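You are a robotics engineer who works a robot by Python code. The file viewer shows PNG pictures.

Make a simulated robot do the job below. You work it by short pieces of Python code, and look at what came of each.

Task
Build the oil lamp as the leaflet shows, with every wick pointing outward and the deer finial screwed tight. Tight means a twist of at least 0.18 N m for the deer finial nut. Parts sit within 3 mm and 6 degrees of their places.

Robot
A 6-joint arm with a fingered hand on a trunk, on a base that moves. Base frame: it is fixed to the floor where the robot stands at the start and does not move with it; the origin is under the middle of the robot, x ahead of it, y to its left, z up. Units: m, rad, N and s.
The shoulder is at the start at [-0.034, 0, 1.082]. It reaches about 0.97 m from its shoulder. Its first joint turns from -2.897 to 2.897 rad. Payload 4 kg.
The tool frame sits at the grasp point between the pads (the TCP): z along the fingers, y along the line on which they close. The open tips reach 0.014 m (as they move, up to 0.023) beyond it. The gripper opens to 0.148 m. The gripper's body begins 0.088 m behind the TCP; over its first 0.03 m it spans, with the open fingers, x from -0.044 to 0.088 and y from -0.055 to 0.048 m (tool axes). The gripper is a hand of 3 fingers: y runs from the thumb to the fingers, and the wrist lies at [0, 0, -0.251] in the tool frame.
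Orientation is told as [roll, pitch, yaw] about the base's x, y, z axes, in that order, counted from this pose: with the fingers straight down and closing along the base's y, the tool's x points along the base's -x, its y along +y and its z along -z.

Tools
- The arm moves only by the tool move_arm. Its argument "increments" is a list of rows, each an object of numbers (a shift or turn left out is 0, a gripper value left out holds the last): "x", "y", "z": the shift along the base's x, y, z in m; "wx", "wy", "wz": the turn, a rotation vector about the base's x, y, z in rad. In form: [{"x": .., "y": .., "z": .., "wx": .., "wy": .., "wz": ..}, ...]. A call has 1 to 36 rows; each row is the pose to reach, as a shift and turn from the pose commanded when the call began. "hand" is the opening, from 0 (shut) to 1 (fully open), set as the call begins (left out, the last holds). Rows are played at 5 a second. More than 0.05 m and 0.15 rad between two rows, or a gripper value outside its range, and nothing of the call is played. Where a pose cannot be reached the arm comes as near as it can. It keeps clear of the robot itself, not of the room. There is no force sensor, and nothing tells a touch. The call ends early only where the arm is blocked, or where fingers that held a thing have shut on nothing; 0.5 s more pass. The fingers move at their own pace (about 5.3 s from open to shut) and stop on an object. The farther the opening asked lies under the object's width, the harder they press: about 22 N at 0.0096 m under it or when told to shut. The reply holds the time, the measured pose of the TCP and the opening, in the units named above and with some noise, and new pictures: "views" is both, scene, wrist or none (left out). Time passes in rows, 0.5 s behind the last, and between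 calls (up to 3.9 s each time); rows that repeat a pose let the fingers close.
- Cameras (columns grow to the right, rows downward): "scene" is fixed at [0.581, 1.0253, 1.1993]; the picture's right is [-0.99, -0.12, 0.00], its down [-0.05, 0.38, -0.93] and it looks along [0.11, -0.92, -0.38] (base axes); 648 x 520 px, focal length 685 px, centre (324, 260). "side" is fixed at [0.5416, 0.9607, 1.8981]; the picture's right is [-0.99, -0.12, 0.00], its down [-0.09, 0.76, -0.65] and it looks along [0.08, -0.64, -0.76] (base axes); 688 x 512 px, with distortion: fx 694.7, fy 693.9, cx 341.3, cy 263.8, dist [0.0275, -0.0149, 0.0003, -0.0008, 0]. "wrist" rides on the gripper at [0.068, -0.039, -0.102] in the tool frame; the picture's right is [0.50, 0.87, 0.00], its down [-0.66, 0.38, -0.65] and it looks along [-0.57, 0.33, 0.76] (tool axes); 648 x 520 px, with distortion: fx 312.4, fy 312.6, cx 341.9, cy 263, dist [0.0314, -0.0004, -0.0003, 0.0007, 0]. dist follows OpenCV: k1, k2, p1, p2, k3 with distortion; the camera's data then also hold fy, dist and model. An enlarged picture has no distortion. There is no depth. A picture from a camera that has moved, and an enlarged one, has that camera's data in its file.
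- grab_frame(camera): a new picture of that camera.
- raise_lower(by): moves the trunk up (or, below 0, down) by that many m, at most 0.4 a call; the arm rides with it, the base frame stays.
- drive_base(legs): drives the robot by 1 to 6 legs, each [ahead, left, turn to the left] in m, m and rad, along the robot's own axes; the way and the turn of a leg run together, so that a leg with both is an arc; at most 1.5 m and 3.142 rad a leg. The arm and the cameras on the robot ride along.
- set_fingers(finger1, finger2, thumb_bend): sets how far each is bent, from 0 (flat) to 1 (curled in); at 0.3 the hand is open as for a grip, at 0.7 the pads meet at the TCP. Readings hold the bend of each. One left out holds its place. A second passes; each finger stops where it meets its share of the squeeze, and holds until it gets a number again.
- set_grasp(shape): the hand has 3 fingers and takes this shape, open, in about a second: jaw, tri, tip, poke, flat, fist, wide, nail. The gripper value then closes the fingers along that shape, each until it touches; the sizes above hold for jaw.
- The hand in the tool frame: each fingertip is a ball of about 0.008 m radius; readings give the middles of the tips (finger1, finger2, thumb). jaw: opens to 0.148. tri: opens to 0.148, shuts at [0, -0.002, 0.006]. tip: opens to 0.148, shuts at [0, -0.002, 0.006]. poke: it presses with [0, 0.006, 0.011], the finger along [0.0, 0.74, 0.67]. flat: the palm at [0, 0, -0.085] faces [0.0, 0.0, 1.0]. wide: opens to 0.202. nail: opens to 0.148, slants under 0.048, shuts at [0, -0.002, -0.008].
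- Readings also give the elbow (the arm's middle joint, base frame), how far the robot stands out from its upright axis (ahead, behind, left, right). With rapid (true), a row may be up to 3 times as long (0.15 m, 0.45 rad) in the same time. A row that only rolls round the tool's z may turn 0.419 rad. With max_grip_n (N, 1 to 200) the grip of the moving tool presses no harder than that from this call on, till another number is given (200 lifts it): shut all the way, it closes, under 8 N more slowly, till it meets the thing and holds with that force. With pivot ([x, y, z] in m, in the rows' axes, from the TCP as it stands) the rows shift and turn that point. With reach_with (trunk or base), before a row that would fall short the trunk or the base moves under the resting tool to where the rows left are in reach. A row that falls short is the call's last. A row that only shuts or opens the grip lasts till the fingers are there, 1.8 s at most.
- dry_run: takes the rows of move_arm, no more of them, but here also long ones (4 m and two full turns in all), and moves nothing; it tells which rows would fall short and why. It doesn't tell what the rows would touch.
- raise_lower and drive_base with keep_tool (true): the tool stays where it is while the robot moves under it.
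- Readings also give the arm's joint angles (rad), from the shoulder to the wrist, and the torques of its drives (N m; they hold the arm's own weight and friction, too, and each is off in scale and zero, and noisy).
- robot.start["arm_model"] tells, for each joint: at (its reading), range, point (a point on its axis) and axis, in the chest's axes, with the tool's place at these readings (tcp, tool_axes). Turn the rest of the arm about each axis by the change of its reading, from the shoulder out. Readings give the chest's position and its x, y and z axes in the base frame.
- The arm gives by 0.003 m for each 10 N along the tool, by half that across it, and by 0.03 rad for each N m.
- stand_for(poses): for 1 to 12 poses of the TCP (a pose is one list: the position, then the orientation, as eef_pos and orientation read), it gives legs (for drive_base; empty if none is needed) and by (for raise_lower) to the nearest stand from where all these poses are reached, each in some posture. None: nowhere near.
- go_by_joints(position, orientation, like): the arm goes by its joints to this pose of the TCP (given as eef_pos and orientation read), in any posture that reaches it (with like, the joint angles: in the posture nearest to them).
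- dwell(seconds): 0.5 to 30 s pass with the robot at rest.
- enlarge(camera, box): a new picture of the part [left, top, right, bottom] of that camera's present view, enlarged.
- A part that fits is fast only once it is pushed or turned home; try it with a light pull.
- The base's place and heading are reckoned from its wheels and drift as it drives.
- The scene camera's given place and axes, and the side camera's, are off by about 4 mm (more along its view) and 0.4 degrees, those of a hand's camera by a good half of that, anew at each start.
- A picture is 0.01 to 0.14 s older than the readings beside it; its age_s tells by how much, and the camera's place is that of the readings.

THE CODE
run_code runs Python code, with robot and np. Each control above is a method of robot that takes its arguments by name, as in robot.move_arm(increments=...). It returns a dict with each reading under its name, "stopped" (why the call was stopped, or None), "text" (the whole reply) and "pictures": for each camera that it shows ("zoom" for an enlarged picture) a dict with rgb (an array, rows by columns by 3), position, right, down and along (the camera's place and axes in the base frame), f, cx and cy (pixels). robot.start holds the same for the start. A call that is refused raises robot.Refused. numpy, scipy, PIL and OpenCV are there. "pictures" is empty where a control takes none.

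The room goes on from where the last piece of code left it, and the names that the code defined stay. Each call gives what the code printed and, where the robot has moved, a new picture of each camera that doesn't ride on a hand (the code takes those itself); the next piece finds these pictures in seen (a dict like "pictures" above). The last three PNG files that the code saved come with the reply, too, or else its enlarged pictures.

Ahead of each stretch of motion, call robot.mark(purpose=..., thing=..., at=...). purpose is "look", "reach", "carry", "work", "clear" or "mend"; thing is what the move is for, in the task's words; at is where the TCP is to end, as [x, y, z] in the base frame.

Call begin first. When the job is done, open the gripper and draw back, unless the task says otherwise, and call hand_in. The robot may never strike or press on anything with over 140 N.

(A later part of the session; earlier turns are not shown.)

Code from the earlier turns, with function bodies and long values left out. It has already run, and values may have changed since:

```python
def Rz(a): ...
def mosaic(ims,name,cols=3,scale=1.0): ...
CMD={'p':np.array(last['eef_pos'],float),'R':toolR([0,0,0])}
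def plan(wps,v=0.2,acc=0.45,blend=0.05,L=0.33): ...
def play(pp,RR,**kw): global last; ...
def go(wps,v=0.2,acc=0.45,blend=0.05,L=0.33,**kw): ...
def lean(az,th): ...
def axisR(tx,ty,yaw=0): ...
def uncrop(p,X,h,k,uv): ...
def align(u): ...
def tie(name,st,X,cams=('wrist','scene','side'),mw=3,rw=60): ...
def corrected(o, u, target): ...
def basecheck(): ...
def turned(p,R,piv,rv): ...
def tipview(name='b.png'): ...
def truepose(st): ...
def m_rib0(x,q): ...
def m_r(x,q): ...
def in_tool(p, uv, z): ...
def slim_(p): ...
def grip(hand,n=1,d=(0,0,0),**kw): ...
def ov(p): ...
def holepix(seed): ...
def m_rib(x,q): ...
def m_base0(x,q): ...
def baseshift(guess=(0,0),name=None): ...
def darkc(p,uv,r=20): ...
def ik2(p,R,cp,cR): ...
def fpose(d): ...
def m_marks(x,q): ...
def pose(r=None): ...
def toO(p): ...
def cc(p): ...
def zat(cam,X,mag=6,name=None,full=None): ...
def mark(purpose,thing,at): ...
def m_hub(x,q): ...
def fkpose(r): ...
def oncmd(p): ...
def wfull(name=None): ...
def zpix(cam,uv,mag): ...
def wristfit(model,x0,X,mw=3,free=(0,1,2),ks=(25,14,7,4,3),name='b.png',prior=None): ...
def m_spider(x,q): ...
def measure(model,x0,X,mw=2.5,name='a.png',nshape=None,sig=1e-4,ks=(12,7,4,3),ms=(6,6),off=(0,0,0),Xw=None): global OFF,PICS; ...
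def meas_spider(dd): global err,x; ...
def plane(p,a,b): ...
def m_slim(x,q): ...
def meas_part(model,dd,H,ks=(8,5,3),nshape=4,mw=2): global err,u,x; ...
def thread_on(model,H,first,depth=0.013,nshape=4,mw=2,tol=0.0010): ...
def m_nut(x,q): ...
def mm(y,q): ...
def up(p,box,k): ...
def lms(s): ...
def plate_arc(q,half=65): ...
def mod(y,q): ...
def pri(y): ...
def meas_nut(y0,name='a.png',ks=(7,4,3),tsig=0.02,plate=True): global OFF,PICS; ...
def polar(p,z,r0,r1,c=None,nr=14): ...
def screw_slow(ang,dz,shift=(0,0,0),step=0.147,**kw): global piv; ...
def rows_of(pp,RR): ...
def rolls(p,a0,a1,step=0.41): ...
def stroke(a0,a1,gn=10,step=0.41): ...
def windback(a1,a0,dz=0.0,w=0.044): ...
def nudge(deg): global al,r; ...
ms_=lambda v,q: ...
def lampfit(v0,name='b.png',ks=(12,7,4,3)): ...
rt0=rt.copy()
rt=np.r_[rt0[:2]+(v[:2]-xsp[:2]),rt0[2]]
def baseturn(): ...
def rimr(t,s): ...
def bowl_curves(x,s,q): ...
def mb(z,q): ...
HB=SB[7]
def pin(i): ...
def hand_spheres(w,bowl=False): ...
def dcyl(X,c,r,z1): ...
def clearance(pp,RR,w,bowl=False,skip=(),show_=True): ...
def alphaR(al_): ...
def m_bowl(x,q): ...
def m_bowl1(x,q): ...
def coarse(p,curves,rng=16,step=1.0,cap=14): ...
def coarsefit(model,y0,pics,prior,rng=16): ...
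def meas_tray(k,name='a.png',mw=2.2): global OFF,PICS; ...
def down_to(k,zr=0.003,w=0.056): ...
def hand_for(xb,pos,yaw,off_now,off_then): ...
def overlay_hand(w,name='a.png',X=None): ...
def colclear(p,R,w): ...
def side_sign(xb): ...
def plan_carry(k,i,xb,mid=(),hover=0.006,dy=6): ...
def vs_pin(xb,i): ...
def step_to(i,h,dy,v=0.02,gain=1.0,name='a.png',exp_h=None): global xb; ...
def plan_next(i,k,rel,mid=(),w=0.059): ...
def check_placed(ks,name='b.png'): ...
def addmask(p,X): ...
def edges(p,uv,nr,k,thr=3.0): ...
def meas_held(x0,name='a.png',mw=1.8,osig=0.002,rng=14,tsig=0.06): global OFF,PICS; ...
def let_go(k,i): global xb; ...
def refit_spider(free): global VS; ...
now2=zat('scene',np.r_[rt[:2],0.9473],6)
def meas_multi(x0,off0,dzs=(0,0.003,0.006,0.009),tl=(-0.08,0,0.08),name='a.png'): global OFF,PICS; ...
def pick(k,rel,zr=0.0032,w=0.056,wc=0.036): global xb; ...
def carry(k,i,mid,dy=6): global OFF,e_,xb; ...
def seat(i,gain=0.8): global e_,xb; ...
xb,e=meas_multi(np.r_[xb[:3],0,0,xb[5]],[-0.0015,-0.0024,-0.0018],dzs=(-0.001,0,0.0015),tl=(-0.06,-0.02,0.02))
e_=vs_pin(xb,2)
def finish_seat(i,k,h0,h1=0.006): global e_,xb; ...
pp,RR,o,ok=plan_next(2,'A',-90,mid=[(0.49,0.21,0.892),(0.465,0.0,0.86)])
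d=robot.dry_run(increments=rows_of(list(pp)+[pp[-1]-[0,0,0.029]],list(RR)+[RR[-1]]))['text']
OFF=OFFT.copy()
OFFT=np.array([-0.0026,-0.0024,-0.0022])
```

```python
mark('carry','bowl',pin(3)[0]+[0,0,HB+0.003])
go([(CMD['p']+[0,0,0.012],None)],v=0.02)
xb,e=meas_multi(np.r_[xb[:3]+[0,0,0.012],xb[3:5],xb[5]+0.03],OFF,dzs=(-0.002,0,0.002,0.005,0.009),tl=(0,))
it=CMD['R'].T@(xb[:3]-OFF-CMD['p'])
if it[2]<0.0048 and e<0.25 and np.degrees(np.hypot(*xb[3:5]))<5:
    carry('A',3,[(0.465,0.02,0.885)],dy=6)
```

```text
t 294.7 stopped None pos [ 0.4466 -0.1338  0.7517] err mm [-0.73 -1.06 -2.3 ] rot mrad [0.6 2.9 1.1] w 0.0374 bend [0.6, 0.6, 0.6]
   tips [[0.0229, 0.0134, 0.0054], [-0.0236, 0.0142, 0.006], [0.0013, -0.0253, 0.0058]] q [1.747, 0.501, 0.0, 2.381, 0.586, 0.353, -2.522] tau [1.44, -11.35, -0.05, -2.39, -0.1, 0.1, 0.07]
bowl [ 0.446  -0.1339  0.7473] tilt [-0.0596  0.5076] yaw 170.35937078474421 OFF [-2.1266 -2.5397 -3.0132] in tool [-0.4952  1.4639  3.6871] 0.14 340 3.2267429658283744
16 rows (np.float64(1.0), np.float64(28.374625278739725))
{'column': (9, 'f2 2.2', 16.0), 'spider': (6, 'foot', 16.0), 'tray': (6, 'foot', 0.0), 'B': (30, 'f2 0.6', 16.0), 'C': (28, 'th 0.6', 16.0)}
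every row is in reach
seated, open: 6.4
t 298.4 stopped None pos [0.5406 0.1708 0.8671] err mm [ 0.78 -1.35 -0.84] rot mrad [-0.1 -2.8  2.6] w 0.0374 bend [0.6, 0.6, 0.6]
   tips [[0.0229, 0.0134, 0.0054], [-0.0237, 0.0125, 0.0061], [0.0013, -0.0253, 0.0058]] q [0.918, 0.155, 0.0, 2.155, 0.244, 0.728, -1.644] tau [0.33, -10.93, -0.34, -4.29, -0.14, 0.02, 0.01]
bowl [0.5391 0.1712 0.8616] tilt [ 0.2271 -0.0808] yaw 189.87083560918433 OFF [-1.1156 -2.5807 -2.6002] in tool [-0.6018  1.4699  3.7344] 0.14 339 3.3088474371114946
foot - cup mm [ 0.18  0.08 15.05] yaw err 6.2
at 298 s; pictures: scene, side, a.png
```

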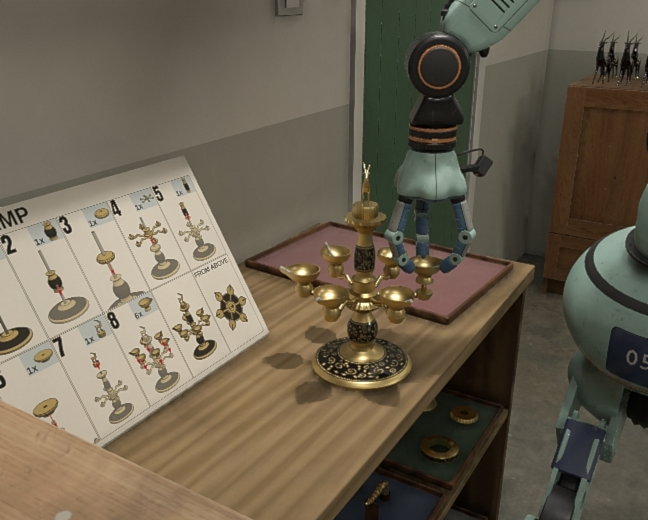

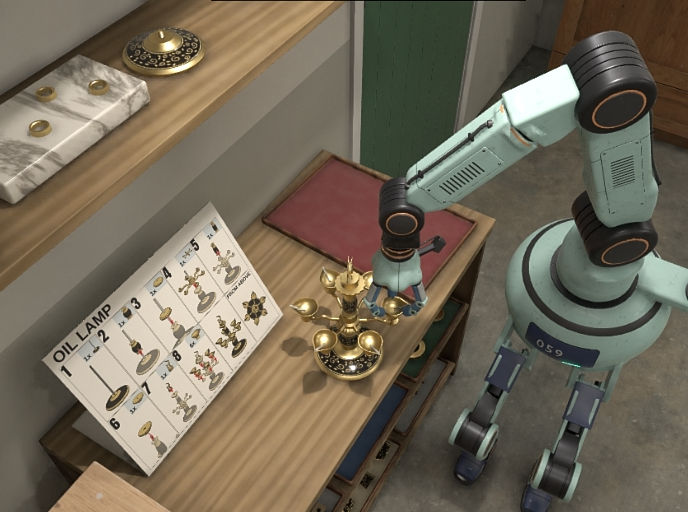

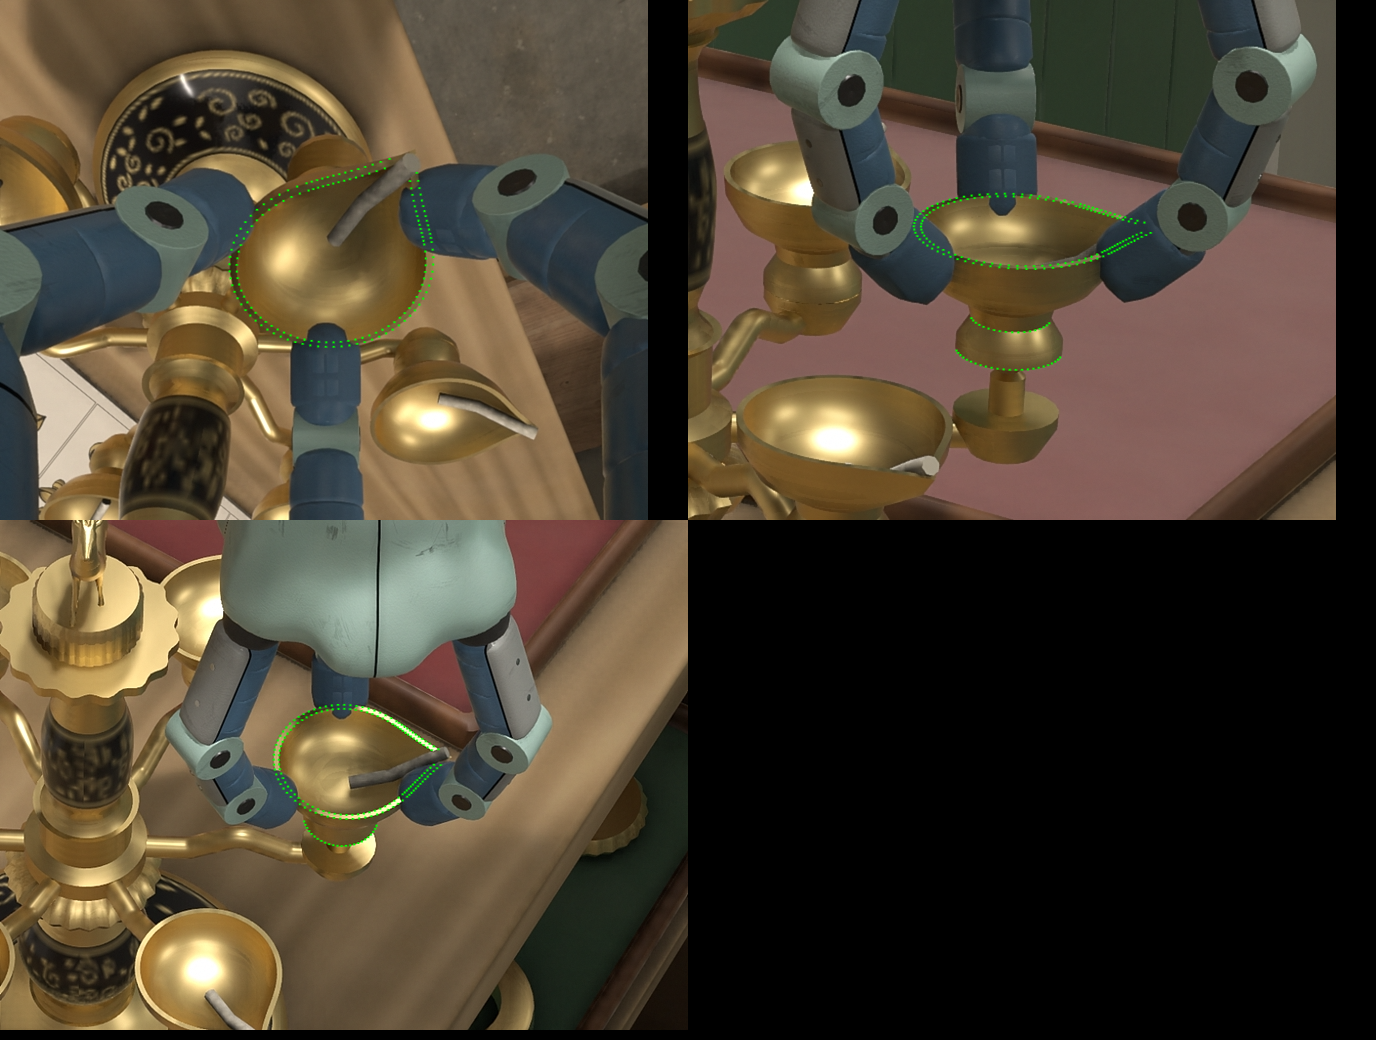

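```python
if seat(3): let_go('A',3)
```

```text
t 299.3 stopped None pos [0.539  0.1699 0.858 ] err mm [-0.47 -2.27 -1.38] rot mrad [-0.5 -0.1  1.1] w 0.0374 bend [0.6, 0.6, 0.6]
   tips [[0.0229, 0.0134, 0.0054], [-0.0244, 0.0141, 0.0057], [0.0013, -0.0253, 0.0058]] q [0.913, 0.168, 0.0, 2.168, 0.25, 0.7, -1.599] tau [0.51, -10.52, -0.37, -4.03, -0.04, 0.05, 0.05]
bowl [0.5385 0.1715 0.8539] tilt [-0.1451  1.5527] yaw 188.17015394394963 OFF [-1.5299 -2.2147 -2.1553] in tool [-0.6454  1.4708  3.369 ] 0.16 364 3.513924017783928
foot - cup mm [-0.26 -0.39  7.32] yaw err 4.5
t 300.4 stopped None pos [0.5412 0.1706 0.8516] err mm [ 1.65 -1.02 -0.23] rot mrad [ 1.2  5.  -2.6] w 0.0372 bend [0.6, 0.6, 0.6]
   tips [[0.0229, 0.0134, 0.0054], [-0.0226, 0.0137, 0.0056], [-0.0004, -0.0249, 0.0055]] q [0.93, 0.187, 0.0, 2.175, 0.305, 0.681, -1.574] tau [0.94, -11.39, -0.37, -4.28, 0.15, -0.13, 0.02]
bowl [0.5399 0.1711 0.8475] tilt [2.0246 0.4866] yaw 184.8542269728599 OFF [-0.2509 -1.7419 -2.3755] in tool [-0.5575  1.155   2.0316] 0.17 337 3.1084694825391495
foot - cup mm [ 0.05 -0.33  0.92] yaw err 1.2
at 300 s; pictures: scene, side, a.png
```

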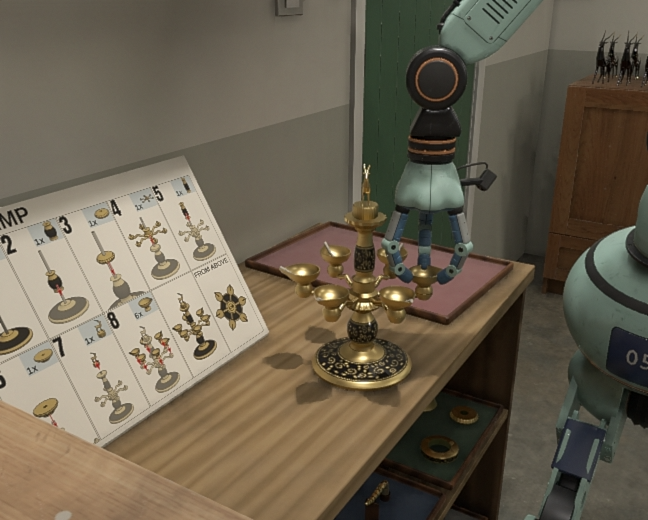

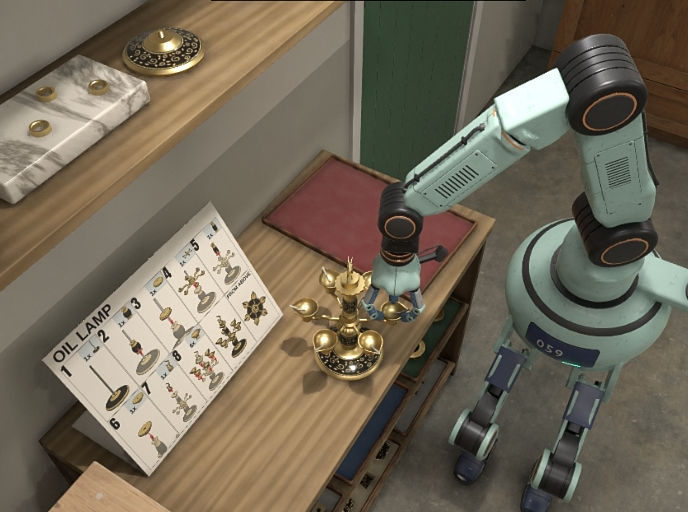

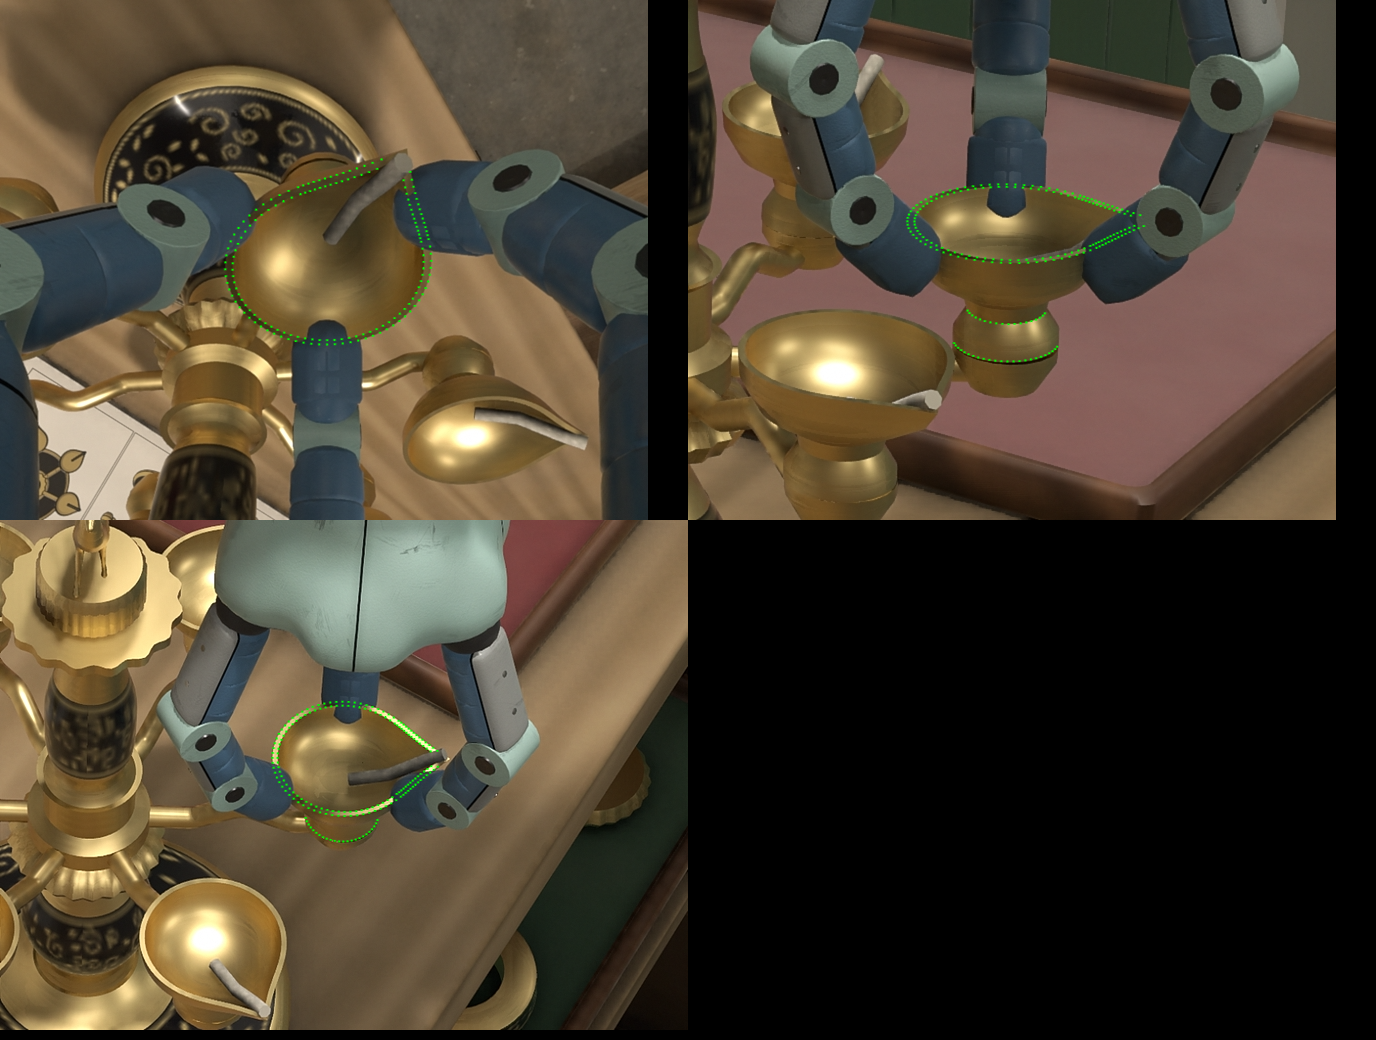

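```python
go([(CMD['p']+[-0.0008,0,-0.0011],Rz(np.radians(-1.4))@CMD['R'])],v=0.01,L=0.05)
c,a_=pin(3);xb=np.r_[c+[0,0,HB],0,0,a_]
let_go('A',3)
```

```text
t 301.1 stopped None pos [0.5393 0.1715 0.8497] err mm [ 0.53 -0.05 -1.03] rot mrad [ 1.2 -2.1 -1.2] w 0.0366 bend [0.62, 0.61, 0.61]
   tips [[0.0212, 0.0134, 0.0049], [-0.0229, 0.0117, 0.0045], [0.0002, -0.0243, 0.0053]] q [0.927, 0.183, 0.0, 2.182, 0.307, 0.672, -1.55] tau [0.84, -12.11, -0.27, -3.93, 0.09, -0.07, 0.0]
t 302.1 stopped None pos [0.5391 0.1712 0.8499] err mm [ 0.34 -0.35 -0.83] rot mrad [ 1.2 -2.1 -1.2] w 0.0559 bend [0.56, 0.55, 0.55]
   tips [[0.0298, 0.0181, 0.0051], [-0.0315, 0.0174, 0.006], [-0.0003, -0.0354, 0.006]] q [0.929, 0.182, 0.0, 2.182, 0.307, 0.672, -1.552] tau [0.23, -11.44, -0.16, -3.66, -0.02, 0.07, 0.03]
bowl [0.5392 0.1707 0.8466] tilt [0.0471 0.0358] yaw 184.18395436491852 OFF [-0.5265 -1.4351 -1.6155] in tool [-0.9432  0.512   2.5146] 0.14 530
foot - cup mm [ 0.37 -0.44  0.06] yaw err 0.5
at 302 s; pictures: scene, side, a.png
```

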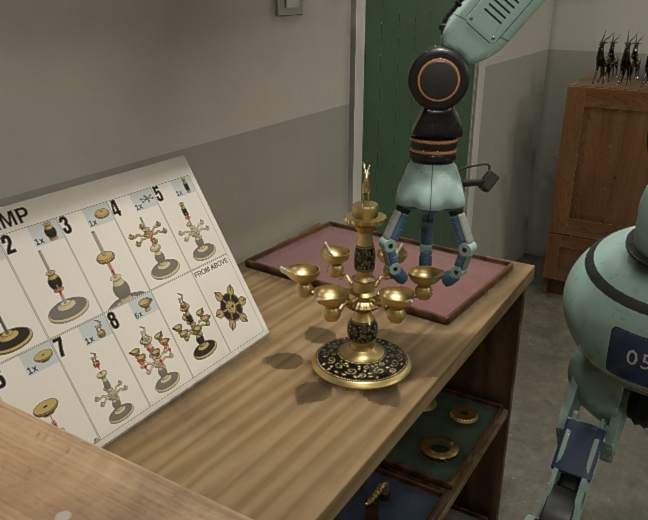

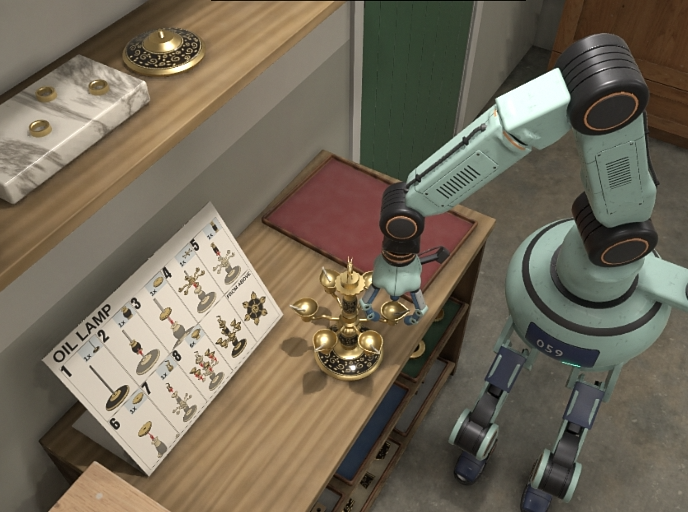

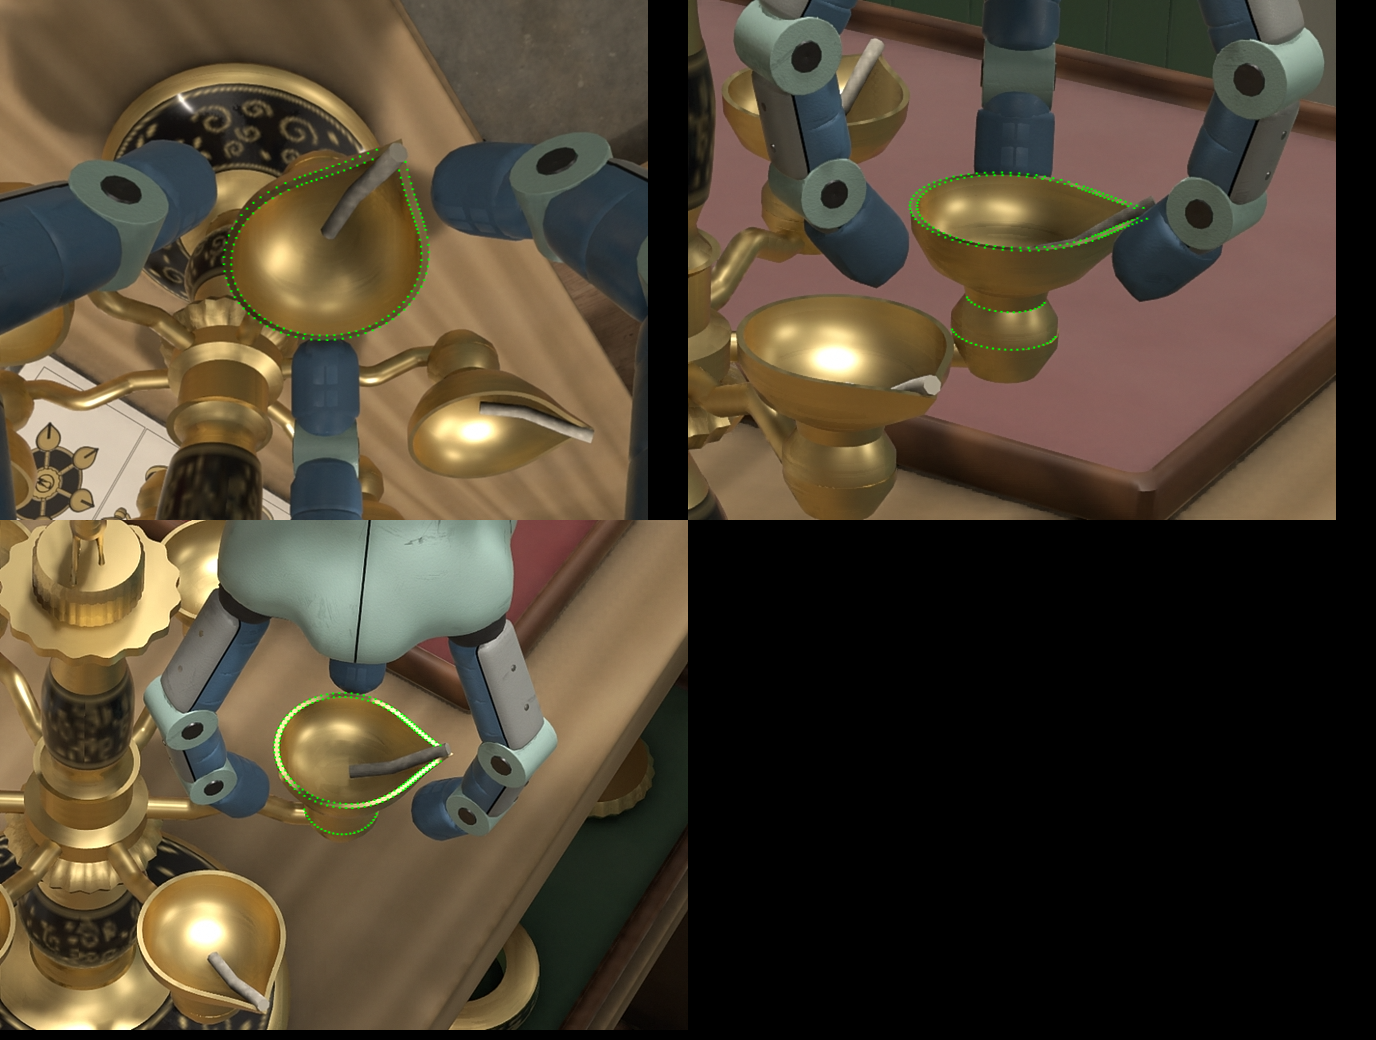

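```python
OFFL=OFF.copy();c,a_=pin(3);e3=np.array([np.cos(a_),np.sin(a_),0]);p0=CMD['p'].copy();R1=Rz(np.radians(8)*side_sign(xb)[0])@CMD['R'];end=np.array([0.48,-0.04,0.97])
pp,RR=plan([(p0+[0,0,0.028],R1,0.05),(p0+e3*0.055+[0,0,0.045],R1,0.12),(end,lean(90,0),0.2)],blend=[0.010,0.025]);o=clearance(pp,RR,0.062);d=robot.dry_run(increments=rows_of(pp,RR))['text']
assert 'every row is in reach' in d and min(v_[0] for k,v_ in o.items() if k!='spider')>0.0025
mark('clear','oil lamp',end);r=play(pp,RR,hand=0.062/0.148)
check_placed([('F',0),('E',1),('B',2),('A',3),('C',4),('D',5)],None);baseturn();baseshift(rt[:2]-rt0[:2])
now3=zat('scene',np.r_[rt[:2],0.9473],6);mosaic([up(now2,(180,30,470,480),2),up(now3,(180,30,470,480),2)],'b.png',2)
mosaic([zat('scene',np.r_[rt[:2],0.84],2.1),zat('side',np.r_[rt[:2],0.82],3.6)],'a.png',2)
```

```text
{'column': (3, 'f2 2.4', 1.25), 'spider': (5, 'th 0.0', 0.0), 'A': (6, 'f2 0.0', 0.5), 'B': (20, 'f2 0.6', 0.0), 'C': (18, 'th 0.6', 0.0)}
t 305.4 stopped None pos [ 0.4792 -0.0429  0.9694] err mm [-0.85 -2.87 -0.6 ] rot mrad [3.  3.  1.5] w 0.063 bend [0.54, 0.53, 0.53]
   tips [[0.0328, 0.0186, 0.0048], [-0.0344, 0.0187, 0.0055], [0.0003, -0.0388, 0.0058]] q [1.592, -0.056, 0.0, 2.208, 0.234, 1.009, -2.131] tau [-0.12, -5.45, -0.18, -5.58, -0.1, 0.06, 0.08]
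F tilt [ 0.  -0.1] 0.14 foot - cup mm [-0.24  0.07  0.09] yaw err 1.0
E tilt [-0. -0.] 0.15 foot - cup mm [0.03 0.3  0.16] yaw err 0.4
B tilt [ 0. -0.] 0.14 foot - cup mm [-0.05 -0.5   0.12] yaw err 0.7
A tilt [-0. -0.] 0.11 foot - cup mm [ 0.4  -0.37  0.09] yaw err 0.7
C tilt [0. 0.] 0.11 foot - cup mm [ 0.38 -0.84  0.  ] yaw err -0.7
D tilt [ 0. -0.] 0.17 foot - cup mm [-0.11 -0.2   0.03] yaw err 1.8
lamp base turned deg -1.75 corr 0.92
base shift mm [ 1.17 -0.95] 0.29 287
at 305 s; pictures: scene, side, b.png, a.png
```

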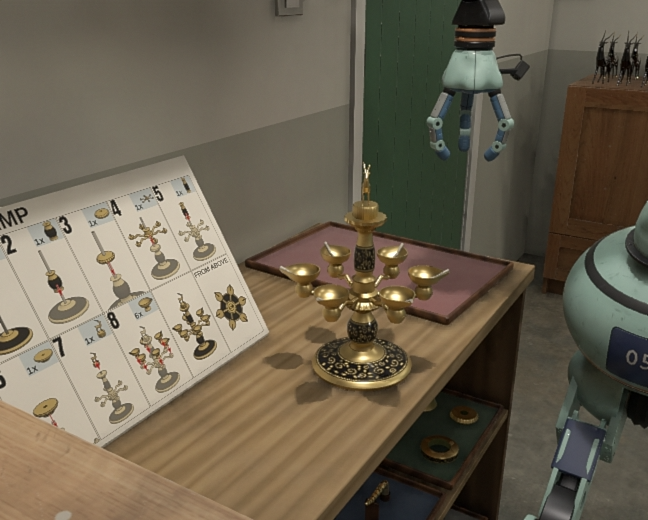

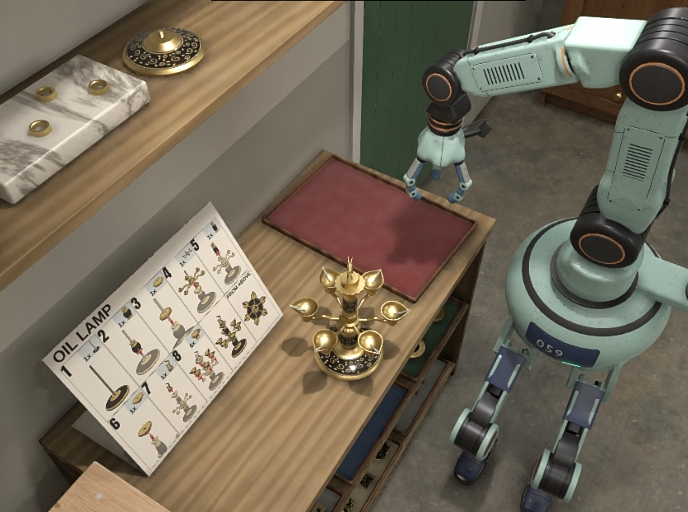

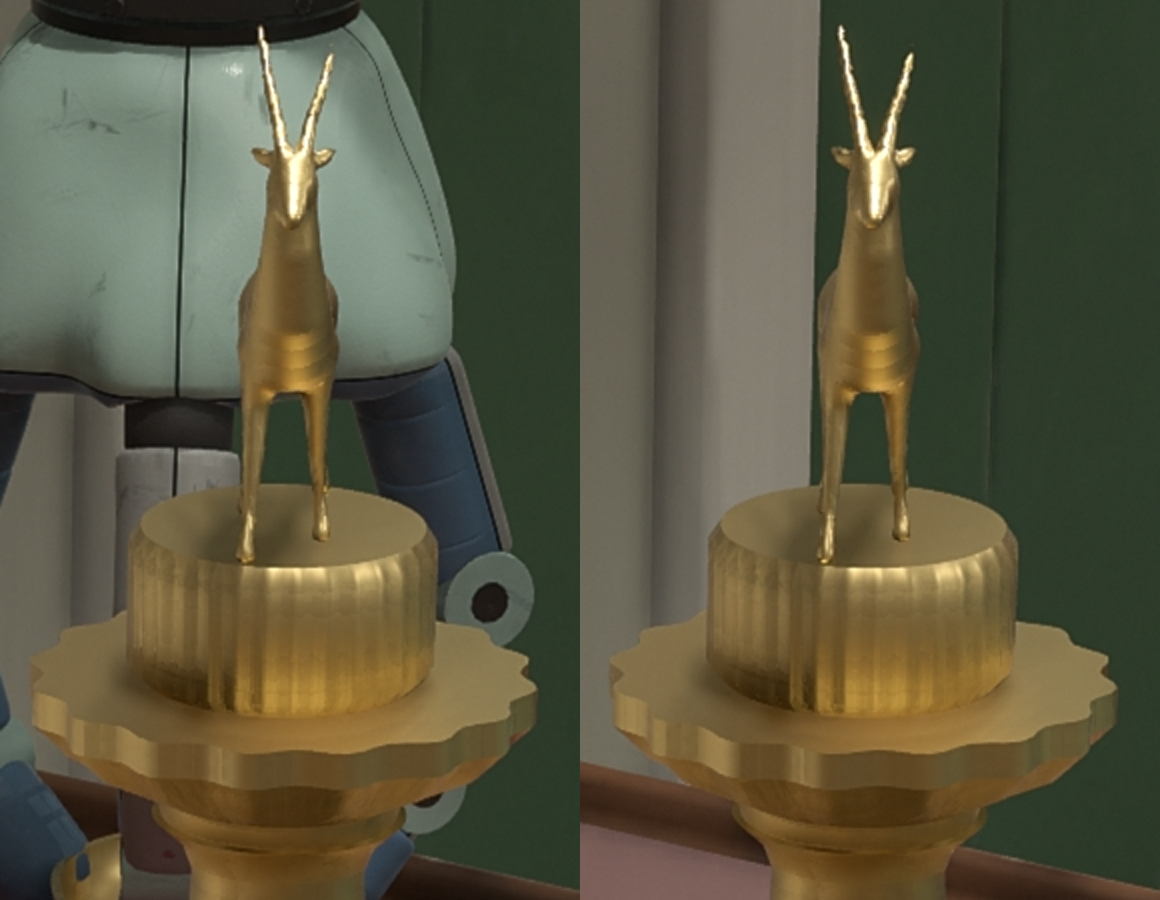

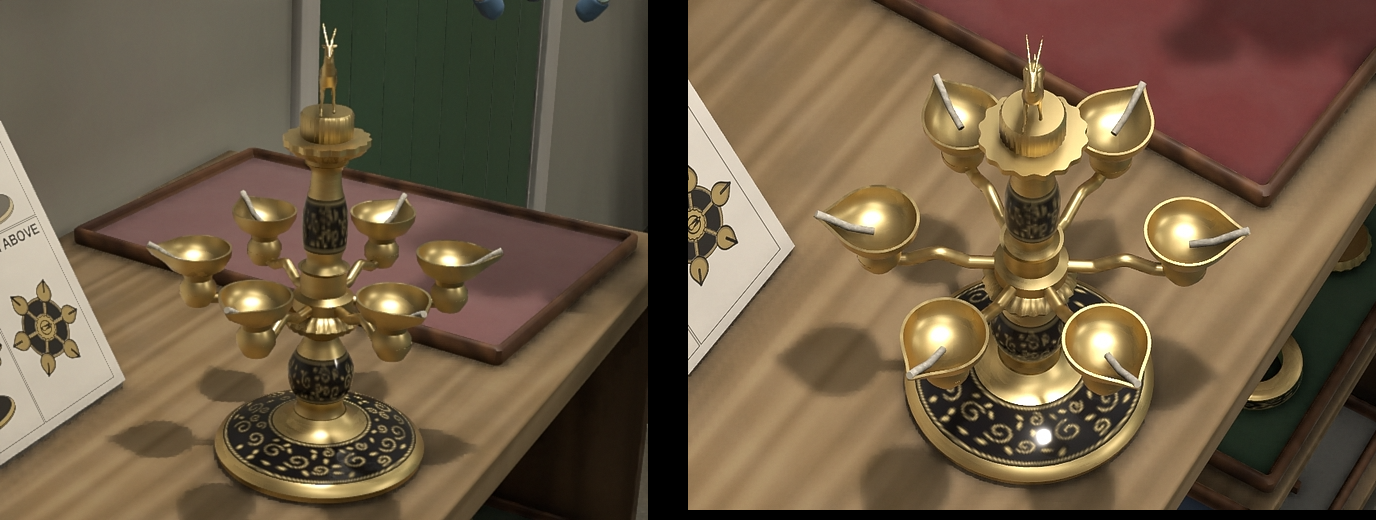

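Request:
hand_in()

```text
Handed in.
```

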